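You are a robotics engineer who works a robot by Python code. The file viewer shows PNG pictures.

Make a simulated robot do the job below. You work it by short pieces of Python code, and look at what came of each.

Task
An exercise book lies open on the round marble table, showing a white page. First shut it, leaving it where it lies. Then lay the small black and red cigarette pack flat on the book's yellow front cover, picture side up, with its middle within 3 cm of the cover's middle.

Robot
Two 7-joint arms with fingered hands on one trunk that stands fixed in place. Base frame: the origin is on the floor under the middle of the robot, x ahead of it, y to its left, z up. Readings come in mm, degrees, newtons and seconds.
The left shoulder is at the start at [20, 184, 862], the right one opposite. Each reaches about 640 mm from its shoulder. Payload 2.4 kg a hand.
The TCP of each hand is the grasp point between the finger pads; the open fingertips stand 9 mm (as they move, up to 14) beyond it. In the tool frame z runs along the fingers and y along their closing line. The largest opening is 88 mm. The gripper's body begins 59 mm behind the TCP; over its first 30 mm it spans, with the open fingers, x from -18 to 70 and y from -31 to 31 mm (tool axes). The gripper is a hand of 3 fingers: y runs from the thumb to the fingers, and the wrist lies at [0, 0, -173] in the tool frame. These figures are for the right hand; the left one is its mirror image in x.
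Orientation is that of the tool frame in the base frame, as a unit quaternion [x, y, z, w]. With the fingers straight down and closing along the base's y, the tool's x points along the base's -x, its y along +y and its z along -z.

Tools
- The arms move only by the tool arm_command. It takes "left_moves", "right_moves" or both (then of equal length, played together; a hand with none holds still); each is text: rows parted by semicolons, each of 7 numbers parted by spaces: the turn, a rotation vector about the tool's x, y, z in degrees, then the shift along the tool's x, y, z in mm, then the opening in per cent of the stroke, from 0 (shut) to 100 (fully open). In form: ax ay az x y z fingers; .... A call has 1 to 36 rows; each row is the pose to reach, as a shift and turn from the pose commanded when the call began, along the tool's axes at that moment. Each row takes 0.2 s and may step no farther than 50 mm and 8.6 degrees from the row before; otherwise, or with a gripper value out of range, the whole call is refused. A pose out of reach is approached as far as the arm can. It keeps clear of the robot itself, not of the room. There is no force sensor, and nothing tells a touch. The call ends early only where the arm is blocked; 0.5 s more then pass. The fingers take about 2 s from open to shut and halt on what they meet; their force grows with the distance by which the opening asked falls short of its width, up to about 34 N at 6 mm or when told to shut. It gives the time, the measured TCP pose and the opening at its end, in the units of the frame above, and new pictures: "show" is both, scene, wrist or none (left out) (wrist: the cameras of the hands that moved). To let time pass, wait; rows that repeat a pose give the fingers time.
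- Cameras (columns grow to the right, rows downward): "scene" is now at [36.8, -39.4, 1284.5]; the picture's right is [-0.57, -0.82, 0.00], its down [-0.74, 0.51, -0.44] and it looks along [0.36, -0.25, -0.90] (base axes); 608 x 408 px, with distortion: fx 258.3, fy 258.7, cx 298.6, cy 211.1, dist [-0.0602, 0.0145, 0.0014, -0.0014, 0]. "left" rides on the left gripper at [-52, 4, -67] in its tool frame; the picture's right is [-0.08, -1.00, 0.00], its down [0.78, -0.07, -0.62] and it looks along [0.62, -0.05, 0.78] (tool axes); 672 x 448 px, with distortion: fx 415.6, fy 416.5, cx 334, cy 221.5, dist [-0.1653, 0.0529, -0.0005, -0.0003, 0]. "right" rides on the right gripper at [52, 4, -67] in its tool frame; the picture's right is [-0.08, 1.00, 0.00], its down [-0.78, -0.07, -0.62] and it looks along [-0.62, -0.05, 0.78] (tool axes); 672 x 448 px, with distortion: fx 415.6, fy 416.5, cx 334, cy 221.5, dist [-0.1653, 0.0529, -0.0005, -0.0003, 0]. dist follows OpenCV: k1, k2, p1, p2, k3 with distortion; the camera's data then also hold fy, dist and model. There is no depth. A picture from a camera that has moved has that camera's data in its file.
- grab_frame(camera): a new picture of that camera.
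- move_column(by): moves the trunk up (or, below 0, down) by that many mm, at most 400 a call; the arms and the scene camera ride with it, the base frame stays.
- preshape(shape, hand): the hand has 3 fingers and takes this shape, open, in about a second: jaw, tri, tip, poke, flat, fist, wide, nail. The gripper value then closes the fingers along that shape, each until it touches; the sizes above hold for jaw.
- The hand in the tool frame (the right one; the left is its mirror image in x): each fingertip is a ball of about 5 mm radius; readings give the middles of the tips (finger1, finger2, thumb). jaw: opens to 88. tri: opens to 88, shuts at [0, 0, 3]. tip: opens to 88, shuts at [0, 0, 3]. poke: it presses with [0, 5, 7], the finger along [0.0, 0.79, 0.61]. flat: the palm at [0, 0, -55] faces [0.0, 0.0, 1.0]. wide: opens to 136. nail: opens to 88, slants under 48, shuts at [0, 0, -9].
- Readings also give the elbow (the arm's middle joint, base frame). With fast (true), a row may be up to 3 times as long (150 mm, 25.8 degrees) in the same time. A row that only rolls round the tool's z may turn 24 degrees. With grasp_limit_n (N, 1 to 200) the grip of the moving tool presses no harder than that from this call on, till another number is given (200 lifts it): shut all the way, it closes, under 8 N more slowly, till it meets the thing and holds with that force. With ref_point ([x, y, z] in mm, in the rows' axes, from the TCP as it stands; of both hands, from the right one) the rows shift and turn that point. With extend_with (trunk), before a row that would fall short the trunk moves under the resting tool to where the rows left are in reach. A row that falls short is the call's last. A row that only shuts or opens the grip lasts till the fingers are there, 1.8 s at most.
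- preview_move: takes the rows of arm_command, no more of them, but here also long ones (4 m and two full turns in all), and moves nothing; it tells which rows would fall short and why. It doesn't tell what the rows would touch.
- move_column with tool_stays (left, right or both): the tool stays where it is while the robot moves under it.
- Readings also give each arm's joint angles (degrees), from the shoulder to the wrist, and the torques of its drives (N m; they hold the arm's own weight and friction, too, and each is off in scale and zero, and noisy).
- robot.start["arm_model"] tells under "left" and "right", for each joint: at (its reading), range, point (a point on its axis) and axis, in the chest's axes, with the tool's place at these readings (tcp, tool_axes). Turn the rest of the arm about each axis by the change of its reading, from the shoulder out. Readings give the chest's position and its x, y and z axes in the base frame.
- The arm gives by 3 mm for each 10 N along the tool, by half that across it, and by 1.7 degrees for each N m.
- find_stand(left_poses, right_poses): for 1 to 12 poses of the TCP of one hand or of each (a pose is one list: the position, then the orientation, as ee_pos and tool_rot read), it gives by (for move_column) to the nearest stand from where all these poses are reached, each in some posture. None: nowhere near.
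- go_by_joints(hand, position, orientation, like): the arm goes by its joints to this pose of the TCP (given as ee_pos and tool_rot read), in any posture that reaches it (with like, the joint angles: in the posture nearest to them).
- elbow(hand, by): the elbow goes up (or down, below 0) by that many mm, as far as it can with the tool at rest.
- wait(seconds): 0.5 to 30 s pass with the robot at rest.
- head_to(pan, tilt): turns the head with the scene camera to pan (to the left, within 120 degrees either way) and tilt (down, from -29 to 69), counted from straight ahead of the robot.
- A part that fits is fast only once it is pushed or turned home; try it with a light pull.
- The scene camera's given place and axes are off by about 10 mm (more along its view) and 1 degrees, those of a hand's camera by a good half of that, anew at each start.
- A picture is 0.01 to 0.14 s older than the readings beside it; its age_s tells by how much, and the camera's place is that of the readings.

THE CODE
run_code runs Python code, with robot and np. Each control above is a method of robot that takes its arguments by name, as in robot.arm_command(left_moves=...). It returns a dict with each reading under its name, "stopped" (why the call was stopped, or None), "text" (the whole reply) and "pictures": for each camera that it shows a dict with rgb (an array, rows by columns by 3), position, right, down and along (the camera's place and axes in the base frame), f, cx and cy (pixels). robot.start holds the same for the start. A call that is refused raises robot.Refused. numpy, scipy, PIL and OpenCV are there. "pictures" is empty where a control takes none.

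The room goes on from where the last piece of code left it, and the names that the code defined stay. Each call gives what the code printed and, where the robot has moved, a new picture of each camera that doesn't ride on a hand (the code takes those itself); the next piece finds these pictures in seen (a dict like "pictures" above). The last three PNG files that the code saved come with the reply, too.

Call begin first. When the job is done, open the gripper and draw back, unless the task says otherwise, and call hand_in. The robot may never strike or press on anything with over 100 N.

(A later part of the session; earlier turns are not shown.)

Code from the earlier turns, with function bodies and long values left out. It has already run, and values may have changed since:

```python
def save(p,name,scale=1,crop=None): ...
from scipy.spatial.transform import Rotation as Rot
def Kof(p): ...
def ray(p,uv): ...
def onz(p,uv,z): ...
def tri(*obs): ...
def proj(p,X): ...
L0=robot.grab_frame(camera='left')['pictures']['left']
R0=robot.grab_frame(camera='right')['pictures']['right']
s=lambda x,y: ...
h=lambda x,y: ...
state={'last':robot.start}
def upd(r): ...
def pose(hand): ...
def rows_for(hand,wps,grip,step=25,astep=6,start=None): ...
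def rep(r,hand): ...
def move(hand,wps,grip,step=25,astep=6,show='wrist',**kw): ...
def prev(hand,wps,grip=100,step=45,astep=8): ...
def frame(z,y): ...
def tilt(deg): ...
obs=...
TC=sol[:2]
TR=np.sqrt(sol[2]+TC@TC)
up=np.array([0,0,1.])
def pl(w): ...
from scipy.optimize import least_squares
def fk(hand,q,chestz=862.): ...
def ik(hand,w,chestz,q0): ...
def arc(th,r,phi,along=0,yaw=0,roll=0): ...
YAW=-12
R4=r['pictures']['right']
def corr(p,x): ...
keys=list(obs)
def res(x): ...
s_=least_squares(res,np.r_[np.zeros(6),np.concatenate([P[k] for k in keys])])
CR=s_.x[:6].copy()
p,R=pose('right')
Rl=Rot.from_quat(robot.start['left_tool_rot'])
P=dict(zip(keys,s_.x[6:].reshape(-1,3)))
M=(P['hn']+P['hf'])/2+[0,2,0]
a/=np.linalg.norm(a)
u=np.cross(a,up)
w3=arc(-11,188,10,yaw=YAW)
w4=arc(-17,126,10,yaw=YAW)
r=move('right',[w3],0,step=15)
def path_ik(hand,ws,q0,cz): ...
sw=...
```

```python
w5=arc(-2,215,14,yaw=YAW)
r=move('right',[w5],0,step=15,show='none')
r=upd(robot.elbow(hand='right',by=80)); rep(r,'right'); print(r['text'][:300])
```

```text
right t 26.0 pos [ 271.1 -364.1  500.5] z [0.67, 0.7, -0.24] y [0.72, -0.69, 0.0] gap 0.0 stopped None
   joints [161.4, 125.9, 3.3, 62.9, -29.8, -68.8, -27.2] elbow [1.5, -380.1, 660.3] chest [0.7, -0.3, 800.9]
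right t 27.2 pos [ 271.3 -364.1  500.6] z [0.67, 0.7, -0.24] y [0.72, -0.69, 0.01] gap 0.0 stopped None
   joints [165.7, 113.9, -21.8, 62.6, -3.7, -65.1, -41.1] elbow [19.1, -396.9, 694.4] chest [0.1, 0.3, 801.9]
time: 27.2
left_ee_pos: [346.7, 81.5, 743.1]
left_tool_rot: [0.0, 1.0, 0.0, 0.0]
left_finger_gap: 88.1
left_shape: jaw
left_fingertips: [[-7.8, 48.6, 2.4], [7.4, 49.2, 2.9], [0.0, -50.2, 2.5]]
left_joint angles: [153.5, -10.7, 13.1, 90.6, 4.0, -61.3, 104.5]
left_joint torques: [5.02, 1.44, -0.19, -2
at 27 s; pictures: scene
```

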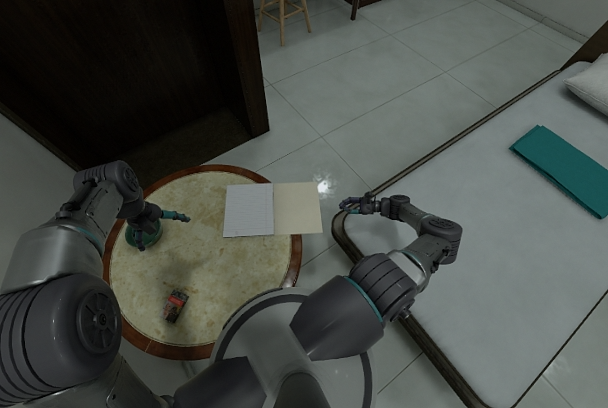

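```python
qc=np.array(state['last']['right_joint angles'])
qt,e=ik('right',w5,801,np.array([65,60,25,60,65,-80,-72.]));print(qt,e)
for t in np.linspace(0,1,11):
    p,R,pts=fk('right',qc+(qt-qc)*t,801);print(round(t,1),p,'rad',round((p-M)@u),'elbow',pts[3],'wrist',pts[5])
```

```text
[ 68.6  66.3  22.4  62.2  61.5 -82.4 -71.2] 0.00018937555941017788
0.0 [ 271.3 -364.5  498.7] rad 214 elbow [  17.2 -398.9  692.8] wrist [ 154.8 -485.4  541. ]
0.1 [ 251.1 -393.4  508.5] rad 249 elbow [   7.7 -407.5  712.8] wrist [ 130.2 -507.7  556.5]
0.2 [ 237.8 -416.2  521.5] rad 275 elbow [   4.9 -414.4  733. ] wrist [ 114.5 -525.4  574.5]
0.3 [ 231.8 -432.2  535. ] rad 292 elbow [   8.5 -419.3  751.7] wrist [ 107.5 -538.3  592. ]
0.4 [ 232.4 -441.   546.6] rad 299 elbow [  17.8 -422.3  767.2] wrist [ 108.6 -546.2  606.3]
0.5 [ 238.3 -442.6  554.1] rad 297 elbow [  31.6 -423.3  777.9] wrist [ 115.9 -548.9  614.9]
0.6 [ 247.4 -437.4  555.8] rad 288 elbow [  48.3 -422.4  782.9] wrist [ 127.1 -546.5  616. ]
0.7 [ 257.3 -426.1  550.9] rad 273 elbow [  66.2 -419.4  781.5] wrist [ 139.4 -538.8  608.7]
0.8 [ 265.8 -409.5  539.3] rad 255 elbow [  83.5 -414.5  773.6] wrist [ 149.8 -526.1  593.1]
0.9 [ 270.6 -388.8  521.6] rad 235 elbow [  98.4 -407.8  759.6] wrist [ 155.5 -508.7  569.8]
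1.0 [ 270.  -365.1  499.1] rad 215 elbow [ 109.1 -399.1  740.3] wrist [ 154.  -486.7  540.9]
at 27 s; pictures: none, as the robot has not moved
```

```python
r=upd(robot.go_by_joints(hand='right',position=list(map(float,w5[0])),orientation=list(map(float,w5[1].as_quat())),like=list(map(float,qt)))); rep(r,'right')
w3=arc(-10.5,185,10,yaw=YAW)
prev('right',[w3]+sw,0)
```

```text
right t 32.5 pos [ 268.8 -364.7  498.5] z [0.67, 0.7, -0.24] y [0.73, -0.69, 0.0] gap 0.0 stopped None
   joints [70.9, 67.1, 21.1, 63.6, 60.4, -81.6, -71.3] elbow [109.5, -401.5, 739.8] chest [0.2, 0.1, 797.3]
12 every row is in reach
right fingertips at the last pose, as now bent (base frame): [[419.0, -121.0, 602.0], [410.0, -131.0, 593.0], [422.0, -134.0, 599.0]]
at 33 s; pictures: scene
```

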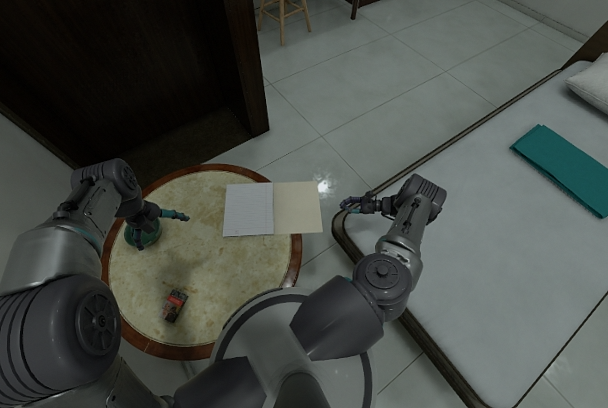

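```python
r=move('right',[w3,sw[0]],0,step=12,show='both')
save(r['pictures']['right'],'a.png',1.5); save(r['pictures']['scene'],'s.png',4,(190,140,400,280))
```

```text
right t 37.3 pos [ 320.  -285.6  473.6] z [0.68, 0.71, -0.17] y [0.72, -0.69, -0.0] gap 0.0 stopped None
   joints [65.3, 55.3, 29.6, 67.2, 70.6, -74.8, -78.4] elbow [142.1, -376.8, 716.0] chest [0.2, 0.1, 797.3]
at 38 s; pictures: scene, a.png, s.png
```

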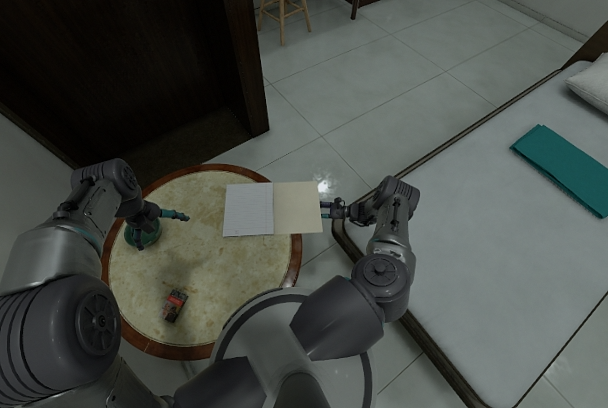

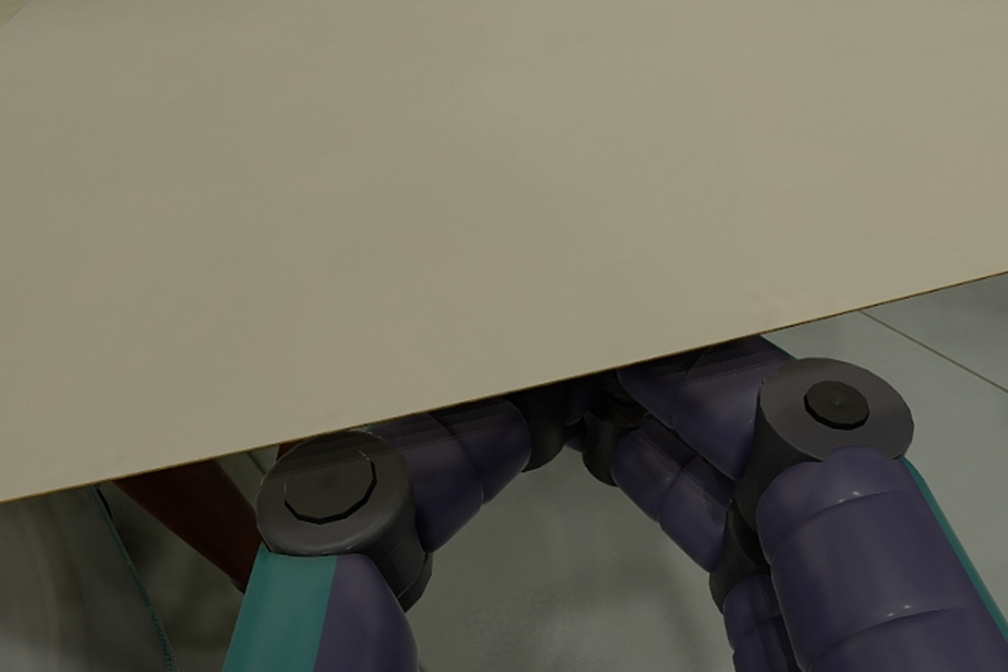

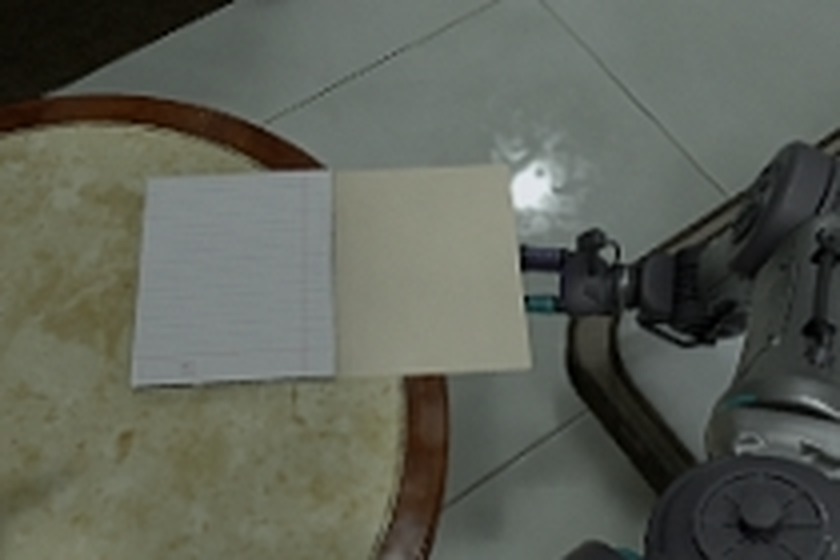

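```python
ws=[arc(th,r_,ph,yaw=YAW) for th,r_,ph in[(0,124,10),(15,122,12),(30,120,17),(45,118,25)]]
r=move('right',ws,0,step=9,show='both')
save(r['pictures']['right'],'a.png',1.5); save(r['pictures']['scene'],'s.png',4,(190,140,400,280))
```

```text
right t 43.2 pos [ 339.9 -252.6  590.7] z [0.63, 0.65, -0.43] y [0.72, -0.69, -0.0] gap 0.0 stopped None
   joints [134.8, 73.6, 0.7, 109.6, 46.3, -25.7, -61.0] elbow [87.4, -415.1, 826.8] chest [0.1, 0.1, 797.3]
at 44 s; pictures: scene, a.png, s.png
```

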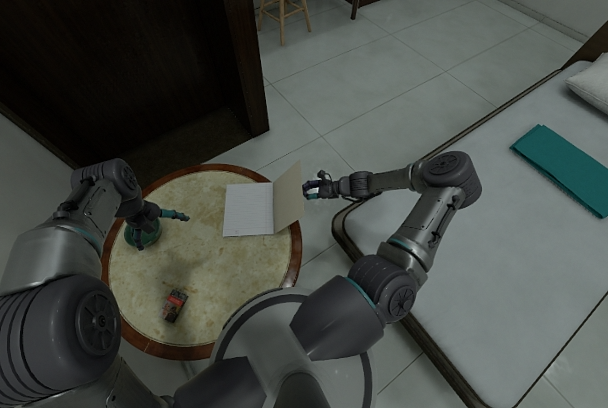

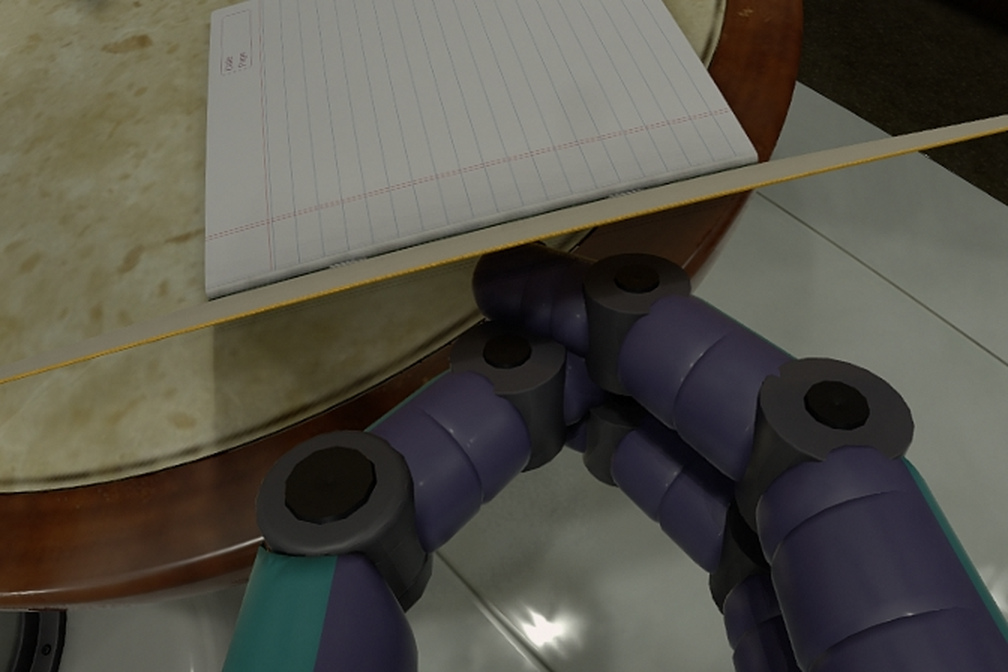

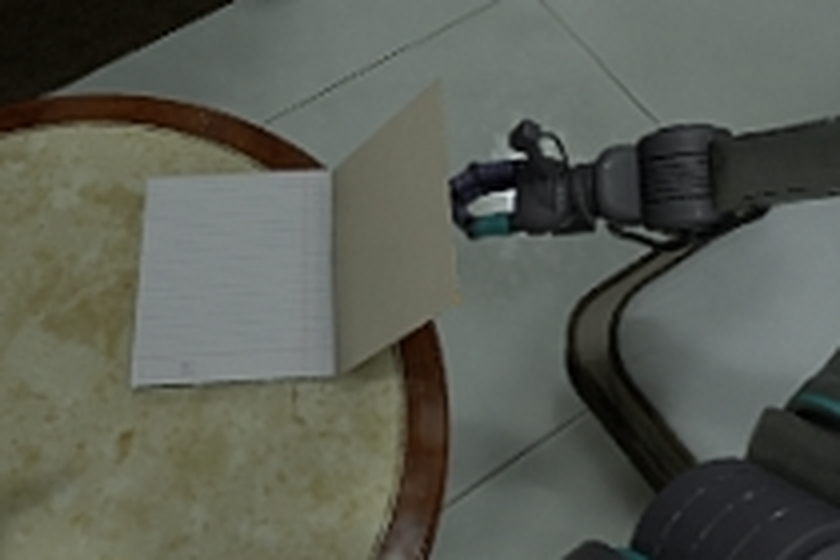

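```python
ws=[arc(th,r_,ph,yaw=YAW) for th,r_,ph in[(58,117,30),(70,115,35),(80,114,39),(90,113,42),(100,112,46),(110,112,50)]]
r=move('right',ws,0,step=8,show='both')
save(r['pictures']['right'],'a.png',1.5); save(r['pictures']['scene'],'s.png',4,(190,140,400,280))
```

```text
right t 50.0 pos [ 401.5 -150.6  612.4] z [0.44, 0.47, -0.76] y [0.73, -0.69, 0.0] gap 0.0 stopped None
   joints [130.2, 29.7, 13.6, 108.1, 62.4, -7.5, -37.2] elbow [195.6, -297.7, 913.1] chest [0.2, 0.1, 797.3]
at 50 s; pictures: scene, a.png, s.png
```

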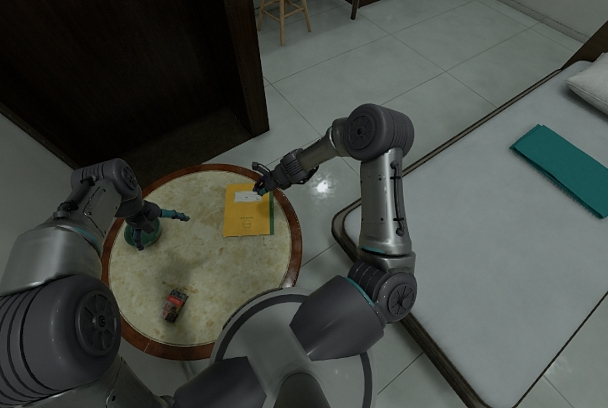

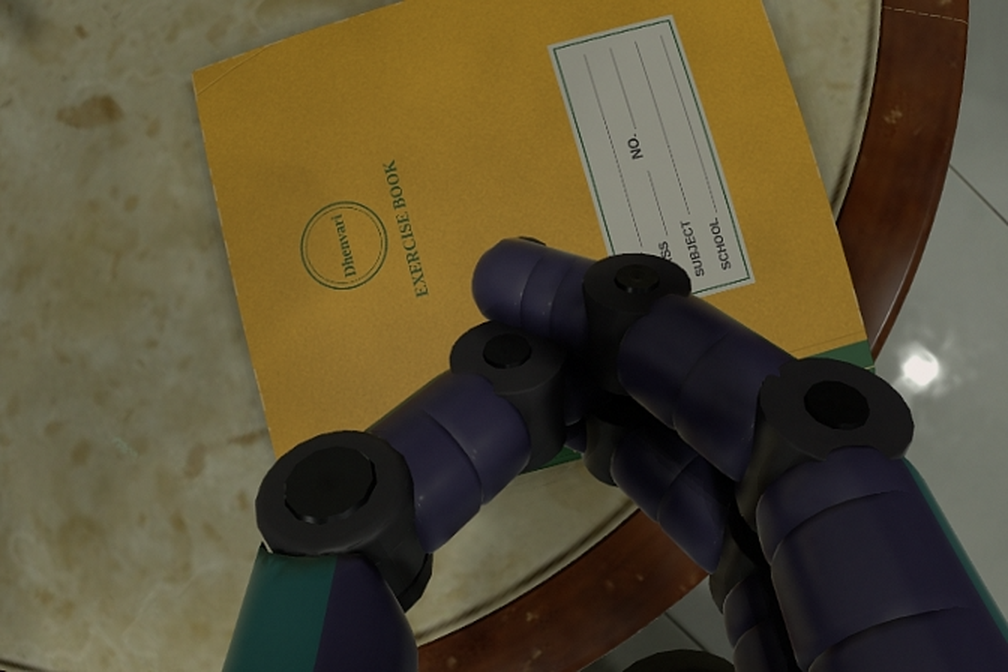

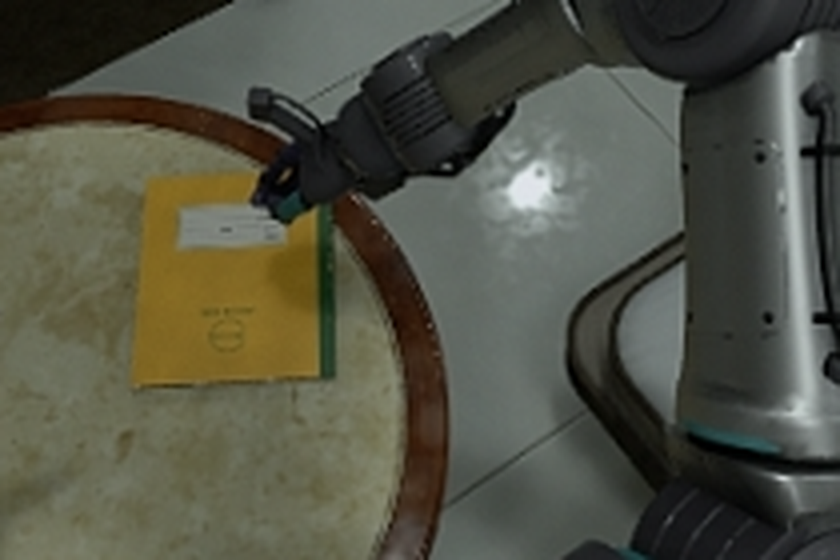

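```python
R5=r['pictures']['right']
p,R=pose('right')
r=move('right',[(p+[-10,0,70],arc(110,112,75,yaw=YAW)[1])],100,show='none')
r=upd(robot.wait(seconds=1.5))
R6=robot.grab_frame(camera='right')['pictures']['right'];save(R6,'a.png',1.5)
print(r['right_finger_gap'])
prev('right',[([330,-130,690],tilt(10))])
```

```text
right t 53.8 pos [ 391.5 -150.3  683.2] z [0.18, 0.18, -0.97] y [0.72, -0.7, 0.0] gap 86.8 stopped None
   joints [142.5, -14.5, -13.8, 97.0, 44.7, -45.9, 12.0] elbow [183.2, -128.9, 970.1] chest [-1.2, -0.0, 800.6]
86.8
17 every row is in reach
right fingertips at the last pose, as now bent (base frame): [[322.0, -82.0, 688.0], [338.0, -81.0, 685.0], [330.0, -180.0, 686.0]]
at 55 s; pictures: scene, a.png
```

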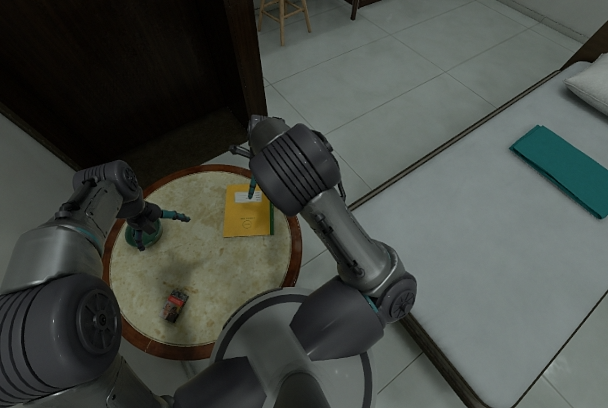

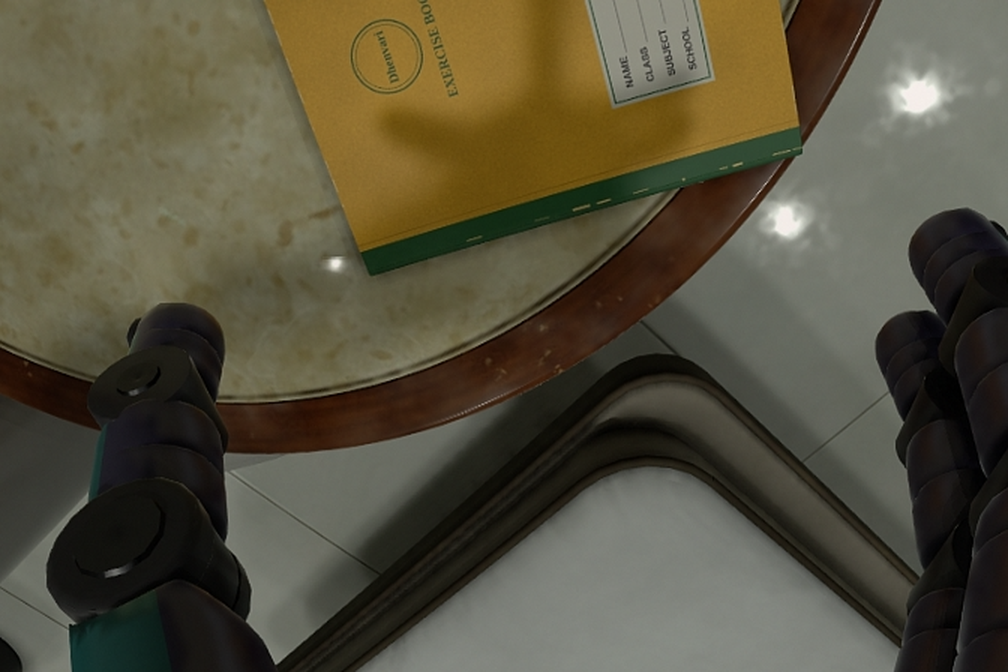

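```python
r=move('right',[([320,-130,700],tilt(12))],100)
R7=r['pictures']['right'];save(R7,'a.png',1.5)
r=move('right',[([280,-330,720],tilt(0))],100)
```

```text
right t 60.2 pos [ 319.6 -130.2  697.8] z [-0.21, 0.0, -0.98] y [-0.01, 1.0, 0.01] gap 86.8 stopped None
   joints [145.6, 2.6, 14.8, 95.8, -8.5, -63.4, -73.9] elbow [178.7, -186.3, 987.5] chest [-1.3, -0.1, 801.0]
right t 62.6 pos [ 279.9 -330.5  721.4] z [0.0, -0.0, -1.0] y [0.01, 1.0, 0.0] gap 86.9 stopped None
   joints [168.2, 27.0, -15.6, 108.4, -27.1, -54.8, -95.7] elbow [88.3, -299.5, 1003.0] chest [-1.3, -0.1, 800.6]
at 63 s; pictures: scene, a.png
```

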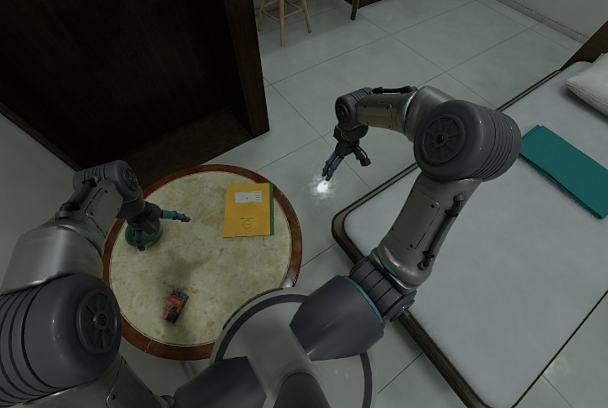

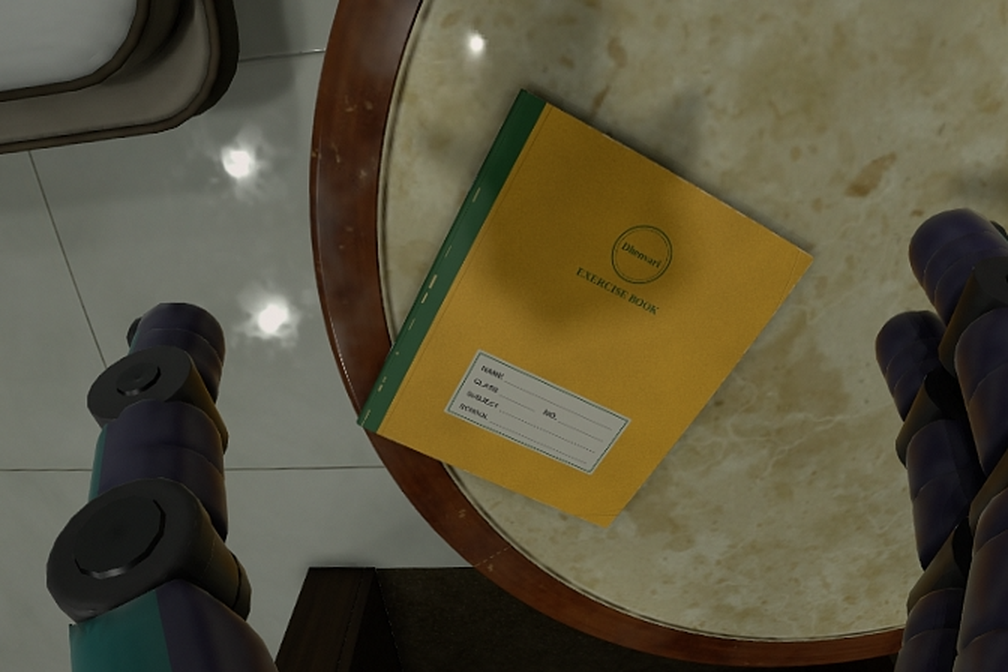

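```python
obs.update({
'Bhn':[(R6,h(369,275)),(R7,h(522,88))],
'Bhf':[(R5,h(875,367)),(R6,h(802,153)),(R7,h(357,424))],
'Bpn':[(R5,h(192,72)),(R7,h(814,257))],
'logo':[(R5,h(344,245)),(R6,h(387,56)),(R7,h(642,254))],
'l1':[(R5,h(755,283)),(R6,h(716,80)),(R7,h(444,412))],
'l2':[(R6,h(613,108)),(R7,h(479,348))],
'l3':[(R5,h(547,45)),(R7,h(631,418))],
'l4':[(R5,h(673,14)),(R7,h(593,474))],
})
def bundle(obs,c0=np.zeros(6)):
    keys=list(obs);X0=[tri(*[(corr(p,c0),uv) for p,uv in obs[k]])[0] for k in keys]
    def res(x):
        o=[]
        for i,k in enumerate(keys):
            for p,uv in obs[k]: o+=list(proj(corr(p,x[:6]),x[6+3*i:9+3*i])[0]-uv)
        return np.r_[o,x[:3]/4*1.5,x[3:6]/0.6*1.5]
    s_=least_squares(res,np.r_[c0,np.concatenate(X0)])
    print('cam',s_.x[:6],'rms',round(float(np.sqrt((s_.fun[:-6]**2).mean())),2))
    D=dict(zip(keys,s_.x[6:].reshape(-1,3)))
    for k in D: print(' ',k,D[k])
    return s_.x[:6],D
CR,P=bundle(obs,CR)
zb=np.mean([P[k][2] for k in('logo','l1','l2','l3','l4')])
BK=np.array([onz(corr(R7,CR),h(*q_),zb) for q_ in[(522,88),(357,424),(609,528),(814,257)]]);BC=BK.mean(0);print(BK,BC)
r=move('left',[([370,190,690],tilt(0))],100)
L1=r['pictures']['left'];save(L1,'a.png',1.5)
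```

```text
cam [-7.2 -1.3  8.  -0.2 -0.5 -0.6] rms 0.78
  hn [ 307.6 -135.3  501.3]
  hf [ 462.8 -230.4  503.5]
  cn [ 231.3 -260.8  499.5]
  cf [ 387.8 -355.4  498. ]
  pf [ 540.3 -101.2  507.5]
  Bhn [ 307.5 -133.6  502.3]
  Bhf [ 464.9 -227.7  505.1]
  Bpn [386.4  -4.1 503.8]
  logo [381.3 -84.7 503.4]
  l1 [ 457.9 -182.4  506. ]
  l2 [ 424.3 -161.5  503.7]
  l3 [469.3 -87.  503.4]
  l4 [ 507.1 -107.1  499. ]
[[ 307.4 -134.3  503.1]
 [ 465.7 -229.   503.1]
 [ 544.8  -97.2  503.1]
 [ 386.5   -3.9  503.1]] [ 426.1 -116.1  503.1]
left t 64.0 pos [370.1 189.2 689.9] z [0.0, 0.0, -1.0] y [0.0, 1.0, 0.0] gap 88.1 stopped None
   joints [144.3, 2.2, 0.9, 93.0, -2.9, -51.4, 91.3] elbow [180.7, 194.7, 982.4] chest [-1.4, -0.1, 800.6]
at 64 s; pictures: scene, a.png
```

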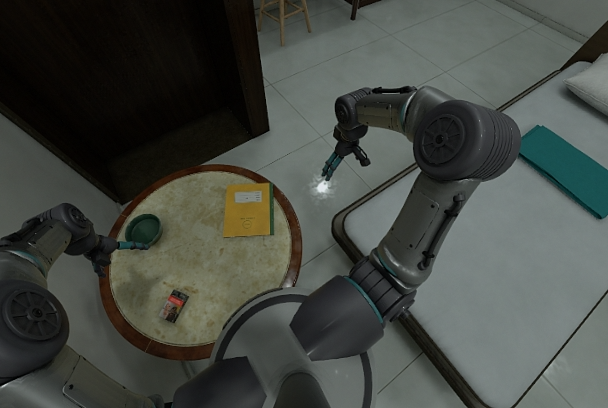

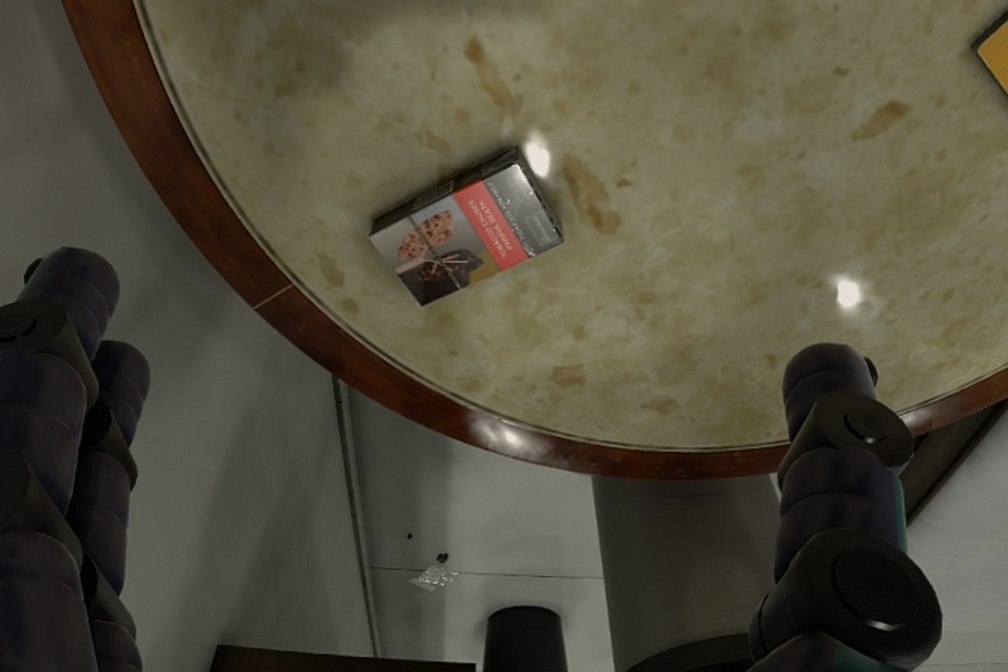

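```python
lo={'k1':[(L0,h(262,149)),(L1,h(422,306))],'k2':[(L0,h(215,92)),(L1,h(369,236))],'k3':[(L0,h(361,86)),(L1,h(564,240))]}
for k in lo: print(k,tri(*lo[k]))
for q_ in[(422,306),(369,236),(516,160),(564,240)]: print(onz(L1,h(*q_),518))
def lfr(yaw,t): # yaw: heading of the pack's long axis; t: fingers lean along it
    d=np.array([np.cos(np.radians(yaw)),np.sin(np.radians(yaw)),0]);t=np.radians(t)
    return frame(d*np.sin(t)-up*np.cos(t),np.cross(up,d))
r=move('left',[([320,130,650],lfr(-55,0))],100)
L2=r['pictures']['left'];save(L2,'a.png',1.5)
r=move('left',[([300,180,610],lfr(-55,15))],100)
L3=r['pictures']['left'];save(L3,'b.png',1.5)
```

```text
k1 (array([247. , 217.9, 516.6]), [0.8, 0.8])
k2 (array([280.6, 242.9, 513.1]), [0.0, 0.0])
k3 (array([288.2, 155.7, 516.4]), [1.0, 1.0])
[247.3 218.3 518. ]
[283.4 241.9 518. ]
[323.5 181.  518. ]
[288.2 156.4 518. ]
left t 66.4 pos [319.1 130.  651.2] z [-0.0, 0.0, -1.0] y [0.82, 0.58, 0.0] gap 88.1 stopped None
   joints [145.3, 3.5, 15.8, 110.9, -19.7, -37.8, 62.2] elbow [175.8, 191.3, 985.7] chest [-1.3, -0.1, 801.1]
left t 67.5 pos [299.9 180.3 607.8] z [0.15, -0.22, -0.97] y [0.82, 0.57, -0.0] gap 88.1 stopped None
   joints [143.8, 21.6, 4.5, 125.0, -28.1, -13.2, 51.4] elbow [170.4, 268.8, 965.9] chest [-1.3, -0.1, 801.1]
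at 67 s; pictures: scene, a.png, b.png
```

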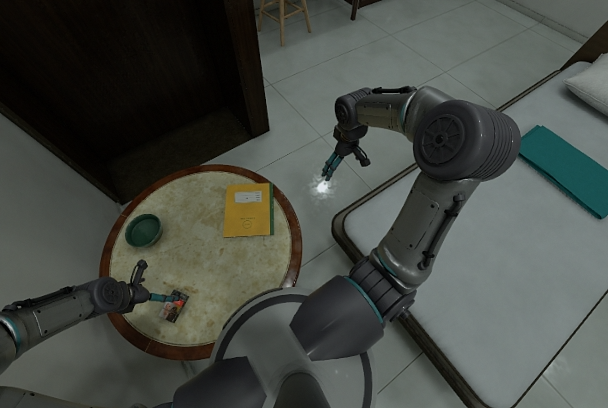

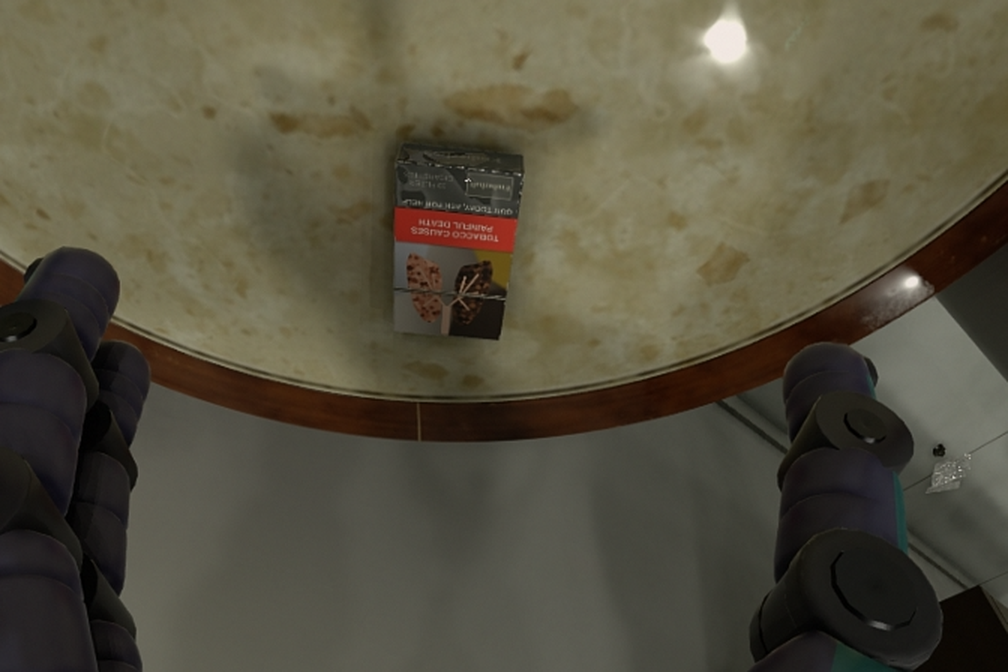

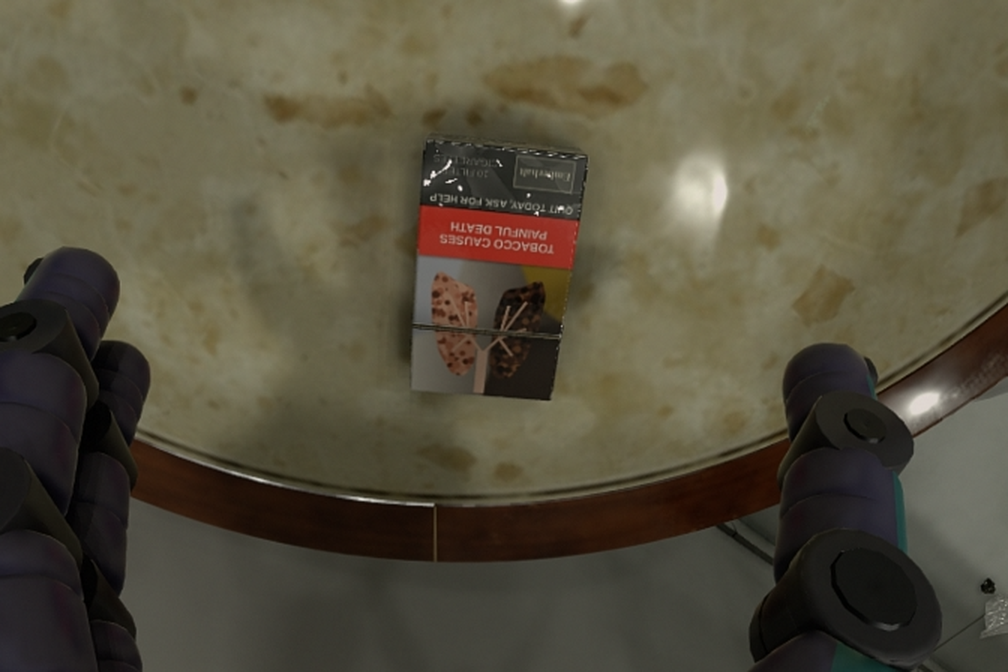

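```python
lo={'k1':[(L0,h(262,149)),(L1,h(422,306)),(L2,h(499,339)),(L3,h(551,400))],
'k2':[(L0,h(215,92)),(L1,h(369,236)),(L2,h(394,331)),(L3,h(411,390))],
'k3':[(L0,h(361,86)),(L1,h(564,240)),(L2,h(524,173)),(L3,h(588,156))],
'k4':[(L1,h(516,160)),(L2,h(396,160)),(L3,h(426,141))],
'r1':[(L0,h(270,50)),(L1,h(452,194)),(L2,h(395,208)),(L3,h(421,206))],
'r2':[(L0,h(319,116)),(L1,h(501,271)),(L2,h(513,252)),(L3,h(572,270))],
'mark':[(L0,h(169,144)),(L1,h(293,285)),(L2,h(418,403)),(L3,h(435,505))],
'spot':[(L0,h(395,221)),(L1,h(568,376)),(L2,h(723,264)),(L3,h(823,294))],
'spot2':[(L1,h(351,306)),(L2,h(472,381)),(L3,h(509,471))],
'spot3':[(L1,h(624,183)),(L2,h(520,60)),(L3,h(577,24))],
'floor':[(L0,h(400,508)),(L1,h(442,558)),(L2,h(939,451)),(L3,h(988,586))],
}
CL,Q=bundle(lo)
K=np.array([Q[k] for k in('k1','k2','k4','k3')]);KC=K.mean(0)
ld=(K[2]+K[3]-K[0]-K[1])/2;wd=(K[1]+K[2]-K[0]-K[3])/2
print(KC,np.linalg.norm(ld),np.linalg.norm(wd),np.degrees(np.arctan2(ld[1],ld[0])),np.degrees(np.arctan2(wd[1],wd[0]))-90)
print('tips',proj(corr(L0,CL),np.array(robot.start['left_ee_pos'])+Rl.apply(robot.start['left_fingertips']))*1.5)
print('book corner',onz(corr(L1,CL),h(976,50),503),BK[3])
```

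```text
cam [ 5.2 -0.7  4.9 -0.2 -0.3 -0.2] rms 2.35
  k1 [244.9 214.7 516.9]
  k2 [280.3 238.5 517.3]
  k3 [284.9 153.6 515.2]
  k4 [320.7 178.  515.7]
  r1 [309.  196.  515.6]
  r2 [267.3 179.6 516.2]
  mark [241.2 280.6 501.7]
  spot [192.5 135.5 500.8]
  spot2 [230.1 252.4 501.2]
  spot3 [308.1 128.9 501. ]
  floor [-877.8  220.1  -25.4]
[282.7 196.2 516.3] 72.9384999945898 42.98852096505238 -56.52430110895423 -55.948268690608884
tips [[ 89.1 239.9]
 [119.6 330.8]
 [826.8 341.3]]
book corner [385.8  -5.8 503. ] [386.5  -3.9 503.1]
at 67 s; pictures: none, as the robot has not moved
```

```python
lo['r1']=[(L0,h(270,50)),(L1,h(452,194)),(L2,h(395,240)),(L3,h(417,255))]
CL,Q=bundle(lo,CL)
K=np.array([Q[k] for k in('k1','k2','k4','k3')]);KC=K.mean(0);print(KC)
ql=np.array(state['last']['left_joint angles'])
for t in (15,20,25,30):
    for z in (521,560):
        w=(np.array([BC[0],BC[1],z]),lfr(-38,t));qq,e=ik('left',w,800,ql);print(t,z,qq,round(e,1),robot.find_stand(left_poses=[pl(w)])['text'])
for g in (48,72):
    r=upd(robot.arm_command(left_moves=f'0 0 0 0 0 0 {g};0 0 0 0 0 0 {g}'));r=upd(robot.wait(seconds=0.5));print(g,r['left_finger_gap'],r['left_fingertips'])
```

```text
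cam [ 2.9 -2.6  2.7 -0.4 -0.1 -0.3] rms 0.98
  k1 [245.6 215.8 515.2]
  k2 [281.7 239.7 516.1]
  k3 [287.  153.6 515.1]
  k4 [323.  178.2 515.2]
  r1 [305.9 203.9 516.5]
  r2 [268.9 180.  515.4]
  mark [241.8 282.4 500.1]
  spot [193.6 135.2 500.5]
  spot2 [230.6 253.8 499.5]
  spot3 [310.5 128.6 500.9]
  floor [-875.3  216.2  -18.5]
[284.4 196.9 515.4]
15 521 [ 72.6 -21.   90.1  28.7  72.5  61.8 -75.7] 11.7 by: None
15 560 [  78.6  -21.    89.8   30.4 -102.8  -66.9  105.1] 6.5 by: None
20 521 [ 71.9 -21.   90.   28.9  70.7  58.6 -74.7] 2.0 by: None
20 560 [ 83.9 -18.7  73.6  37.   91.1  57.8 -69.6] 0.0 by: None
25 521 [ 79.5 -16.6  68.1  41.1  86.1  47.  -63.6] 0.0 by: None
25 560 [ 89.6 -15.   62.6  49.1  95.3  47.  -60.1] 0.0 by: None
30 521 [ 84.6 -14.5  57.4  50.6  86.6  36.9 -52. ] 0.0 by: 0.0
30 560 [ 93.9 -13.5  55.3  57.6  93.2  37.4 -50.1] 0.0 by: 0.0
48 41.8 [[-8.2, 26.0, 4.3], [8.2, 26.5, 4.8], [0.3, -27.2, 3.7]]
72 62.2 [[-8.1, 37.2, 3.4], [8.0, 36.9, 4.8], [0.0, -37.4, 2.1]]
at 72 s; pictures: scene
```

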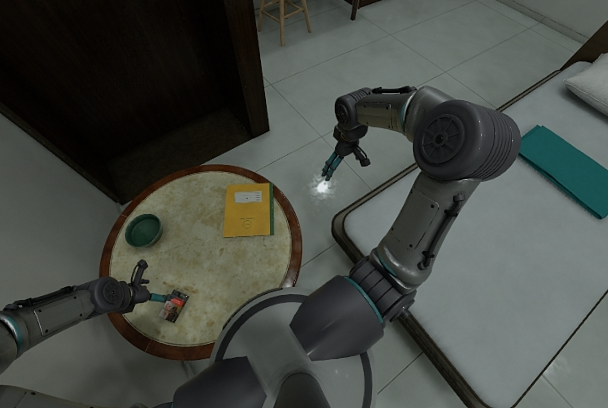

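```python
for t in (22,25,28):
    print('tilt',t)
    prev('left',[([KC[0],KC[1],560],lfr(-56.3,t)),([KC[0],KC[1],514],lfr(-56.3,t)),([KC[0],KC[1],565],lfr(-56.3,t)),([BC[0]-2,BC[1]+2,560],lfr(-40,t)),([BC[0]-2,BC[1]+2,518],lfr(-40,t))],72)
```

```text
tilt 22
15 every row is in reach
left fingertips at the last pose, as now bent (base frame): [[455.0, -92.0, 519.0], [444.0, -82.0, 513.0], [402.0, -143.0, 517.0]]
tilt 25
15 every row is in reach
left fingertips at the last pose, as now bent (base frame): [[455.0, -92.0, 520.0], [444.0, -83.0, 513.0], [402.0, -144.0, 517.0]]
tilt 28
15 every row is in reach
left fingertips at the last pose, as now bent (base frame): [[455.0, -92.0, 520.0], [444.0, -83.0, 513.0], [402.0, -144.0, 517.0]]
at 72 s; pictures: scene
```

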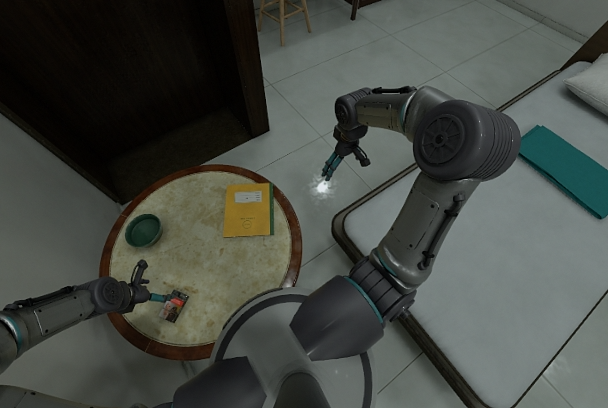

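```python
T=24;RG=lfr(-56.3,T);dl=np.array([np.cos(np.radians(-56.3)),np.sin(np.radians(-56.3)),0])
G=np.array([KC[0],KC[1],0])-2*dl
r=move('left',[(G+[0,0,545],RG)],72,step=15)
L4=r['pictures']['left'];save(L4,'a.png',1.5)
print(proj(corr(L4,CL),K)*1.5)
p,R=pose('left');print(proj(corr(L4,CL),p+R.apply(r['left_fingertips']))*1.5)
```

```text
left t 73.0 pos [282.3 196.3 546.4] z [0.23, -0.34, -0.91] y [0.83, 0.55, 0.0] gap 62.2 stopped None
   joints [130.5, 34.0, -0.1, 126.5, -36.3, 4.8, 42.1] elbow [186.9, 317.2, 911.7] chest [-1.3, -0.1, 801.1]
[[575.5 484.1]
 [354.8 472.2]
 [366.6  66.8]
 [622.5  85.8]]
[[212.1 254.7]
 [238.5 343.7]
 [758.9 351. ]]
at 73 s; pictures: scene, a.png
```

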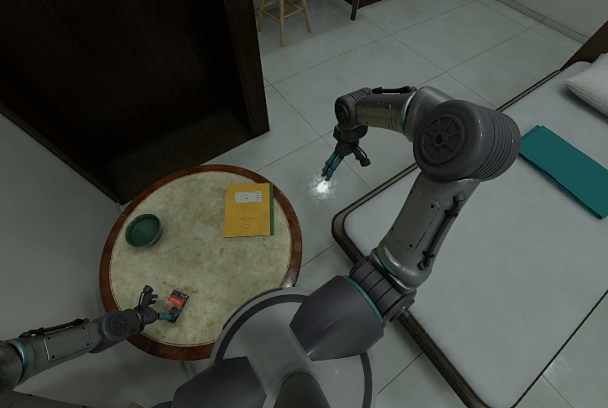

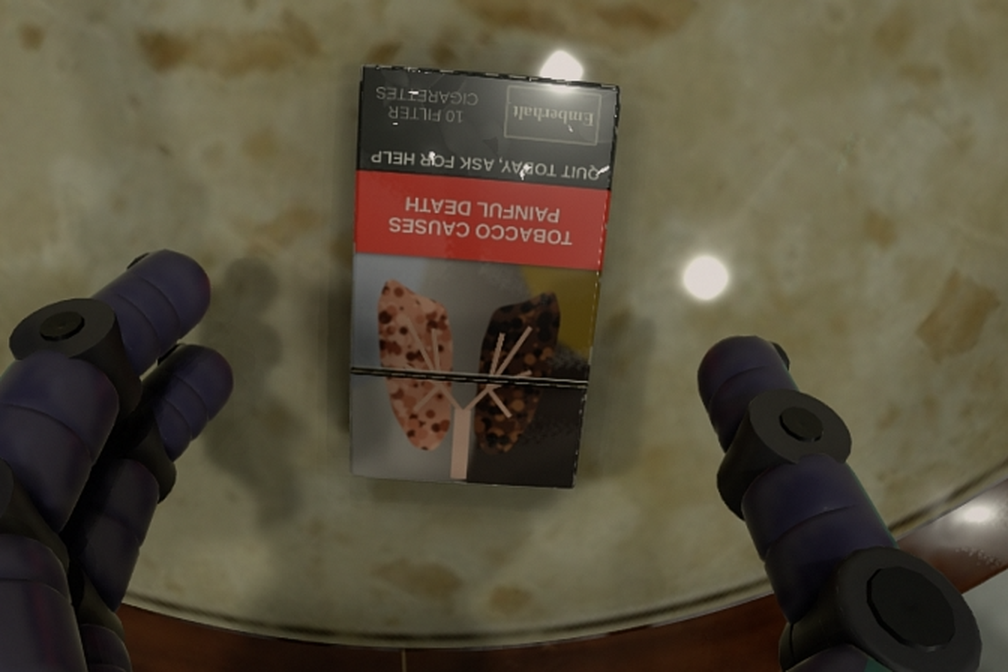

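```python
for k,q_ in dict(k1=(574,488),k2=(352,476),k4=(362,66),k3=(620,86),r1=(354,252),r2=(601,271),spot2=(510,598),spot=(957,318)).items(): lo[k].append((L4,h(*q_)))
p,R=pose('left')
tipsL=[(L4,x,h(*q_)) for x,q_ in zip(p+R.apply(r['left_fingertips']),[(173,288),(200,378),(735,373)])]
tipsL+=[(L0,x,h(*q_)) for x,q_ in zip(np.array(robot.start['left_ee_pos'])+Rl.apply(robot.start['left_fingertips']),[(79,287),(116,375),(826,382)])]
def bundle(obs,c0,known=[],wk=0.4):
    keys=list(obs);X0=[tri(*[(corr(p,c0),uv) for p,uv in obs[k]])[0] for k in keys]
    def res(x):
        o=[]
        for i,k in enumerate(keys):
            for p,uv in obs[k]: o+=list(proj(corr(p,x[:6]),x[6+3*i:9+3*i])[0]-uv)
        for p,X,uv in known: o+=list(wk*(proj(corr(p,x[:6]),X)[0]-uv))
        return np.r_[o,x[:3]/4*1.5,x[3:6]/0.6*1.5]
    s_=least_squares(res,np.r_[c0,np.concatenate(X0)])
    print('cam',s_.x[:6],'rms',round(float(np.sqrt((s_.fun[:-6]**2).mean())),2),'tips',s_.fun[-6-2*len(known):-6]/wk)
    D=dict(zip(keys,s_.x[6:].reshape(-1,3)))
    for k in D: print(' ',k,D[k])
    return s_.x[:6],D
CL2,Q2=bundle(lo,CL,tipsL)
K2=np.array([Q2[k] for k in('k1','k2','k4','k3')]);KC2=K2.mean(0);print(KC2,KC)
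```

```text
cam [ 6.2 -6.8  5.9 -0.9 -0.4 -0. ] rms 1.28 tips [ 4.2 -3.5  8.  -5.2  9.2  2.4 -1.1 -2.9 -3.1 -4.  -1.  -3. ]
  k1 [245.  213.3 512.3]
  k2 [281.1 237.4 512.6]
  k3 [286.5 151.1 513.8]
  k4 [322.1 175.  513.6]
  r1 [305.2 200.9 513.7]
  r2 [269.  177.2 514.2]
  mark [241.2 280.6 497. ]
  spot [193.1 133.8 498.2]
  spot2 [229.7 251.9 495.7]
  spot3 [308.9 126.6 498. ]
  floor [-895.6  226.4  -25.7]
[283.7 194.2 513.1] [284.4 196.9 515.4]
at 73 s; pictures: none, as the robot has not moved
```

```python
G=np.array([283.9,194.8,0])-1.5*dl
r=move('left',[(G+[0,0,525],RG),(G+[0,0,513],RG)],72,step=6)
L5=r['pictures']['left'];save(L5,'a.png',1.5)
p,R=pose('left');print(p+R.apply(r['left_fingertips']),r['left_joint torques'])
print(proj(corr(L5,CL),K)*1.5,proj(corr(L5,CL2),K2)*1.5)
```

```text
left t 74.5 pos [284.3 198.5 512.6] z [0.23, -0.34, -0.91] y [0.83, 0.56, 0.0] gap 62.2 stopped None
   joints [120.7, 33.8, 2.5, 121.6, -36.4, 8.9, 41.1] elbow [202.5, 315.3, 880.3] chest [-1.3, -0.0, 801.1]
[[320.1 212.  512.8]
 [311.9 223.6 505. ]
 [253.8 176.9 510.7]] [4.89, -1.93, 1.22, -0.16, 0.05, 0.18, 0.0]
[[607.2 588. ]
 [312.  573.5]
 [320.5  15.6]
 [687.4  47.1]] [[603.  596.2]
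 [308.  580.5]
 [310.6  17.8]
 [685.   49.5]]
at 75 s; pictures: scene, a.png
```

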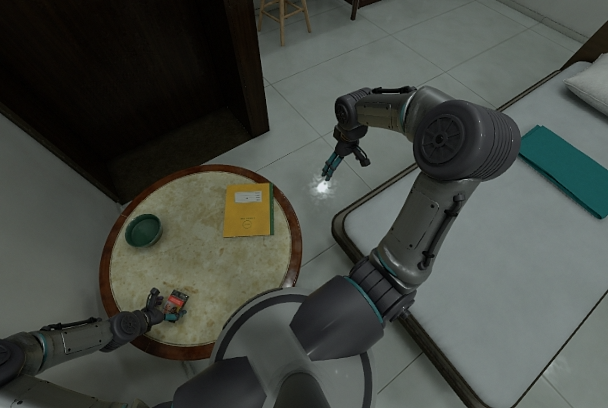

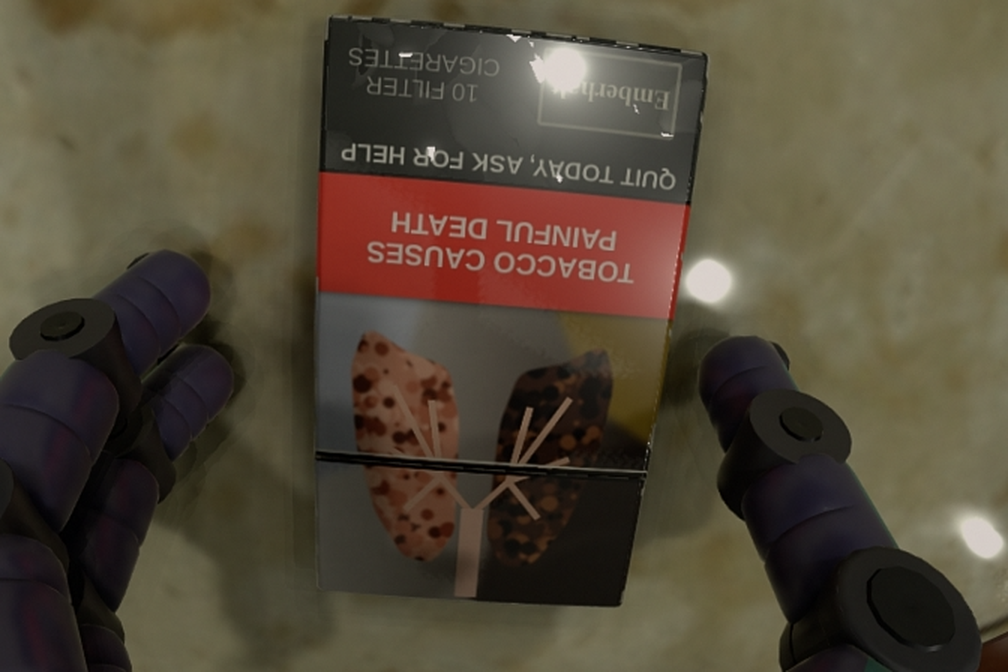

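```python
r=upd(robot.arm_command(left_moves='0 0 0 0 -2 0 72;0 0 0 0 -4 0 72',show='wrist'));rep(r,'left')
save(r['pictures']['left'],'a.png',1.5)
r=upd(robot.arm_command(left_moves=';'.join(['0 0 0 0 0 0 0']*4),grasp_limit_n=8,show='wrist'));rep(r,'left')
r=upd(robot.wait(seconds=0.6));print(r['left_finger_gap'],r['left_fingertips'])
L6=robot.grab_frame(camera='left')['pictures']['left'];save(L6,'b.png',1.5)
```

```text
left t 75.3 pos [281.3 194.8 513. ] z [0.23, -0.34, -0.91] y [0.83, 0.56, 0.0] gap 62.2 stopped None
   joints [120.7, 33.1, 2.1, 122.6, -36.0, 10.1, 41.1] elbow [206.4, 313.9, 882.0] chest [-1.3, -0.0, 801.1]
left t 77.7 pos [281.2 194.9 512.9] z [0.23, -0.34, -0.91] y [0.83, 0.56, 0.0] gap 38.3 stopped None
   joints [120.7, 33.1, 2.1, 122.6, -36.0, 10.1, 41.1] elbow [206.4, 313.9, 882.0] chest [-1.3, -0.0, 801.1]
38.3 [[-8.2, 22.6, 3.2], [7.6, 22.8, 2.6], [-0.8, -27.1, 1.9]]
at 78 s; pictures: scene, a.png, b.png
```

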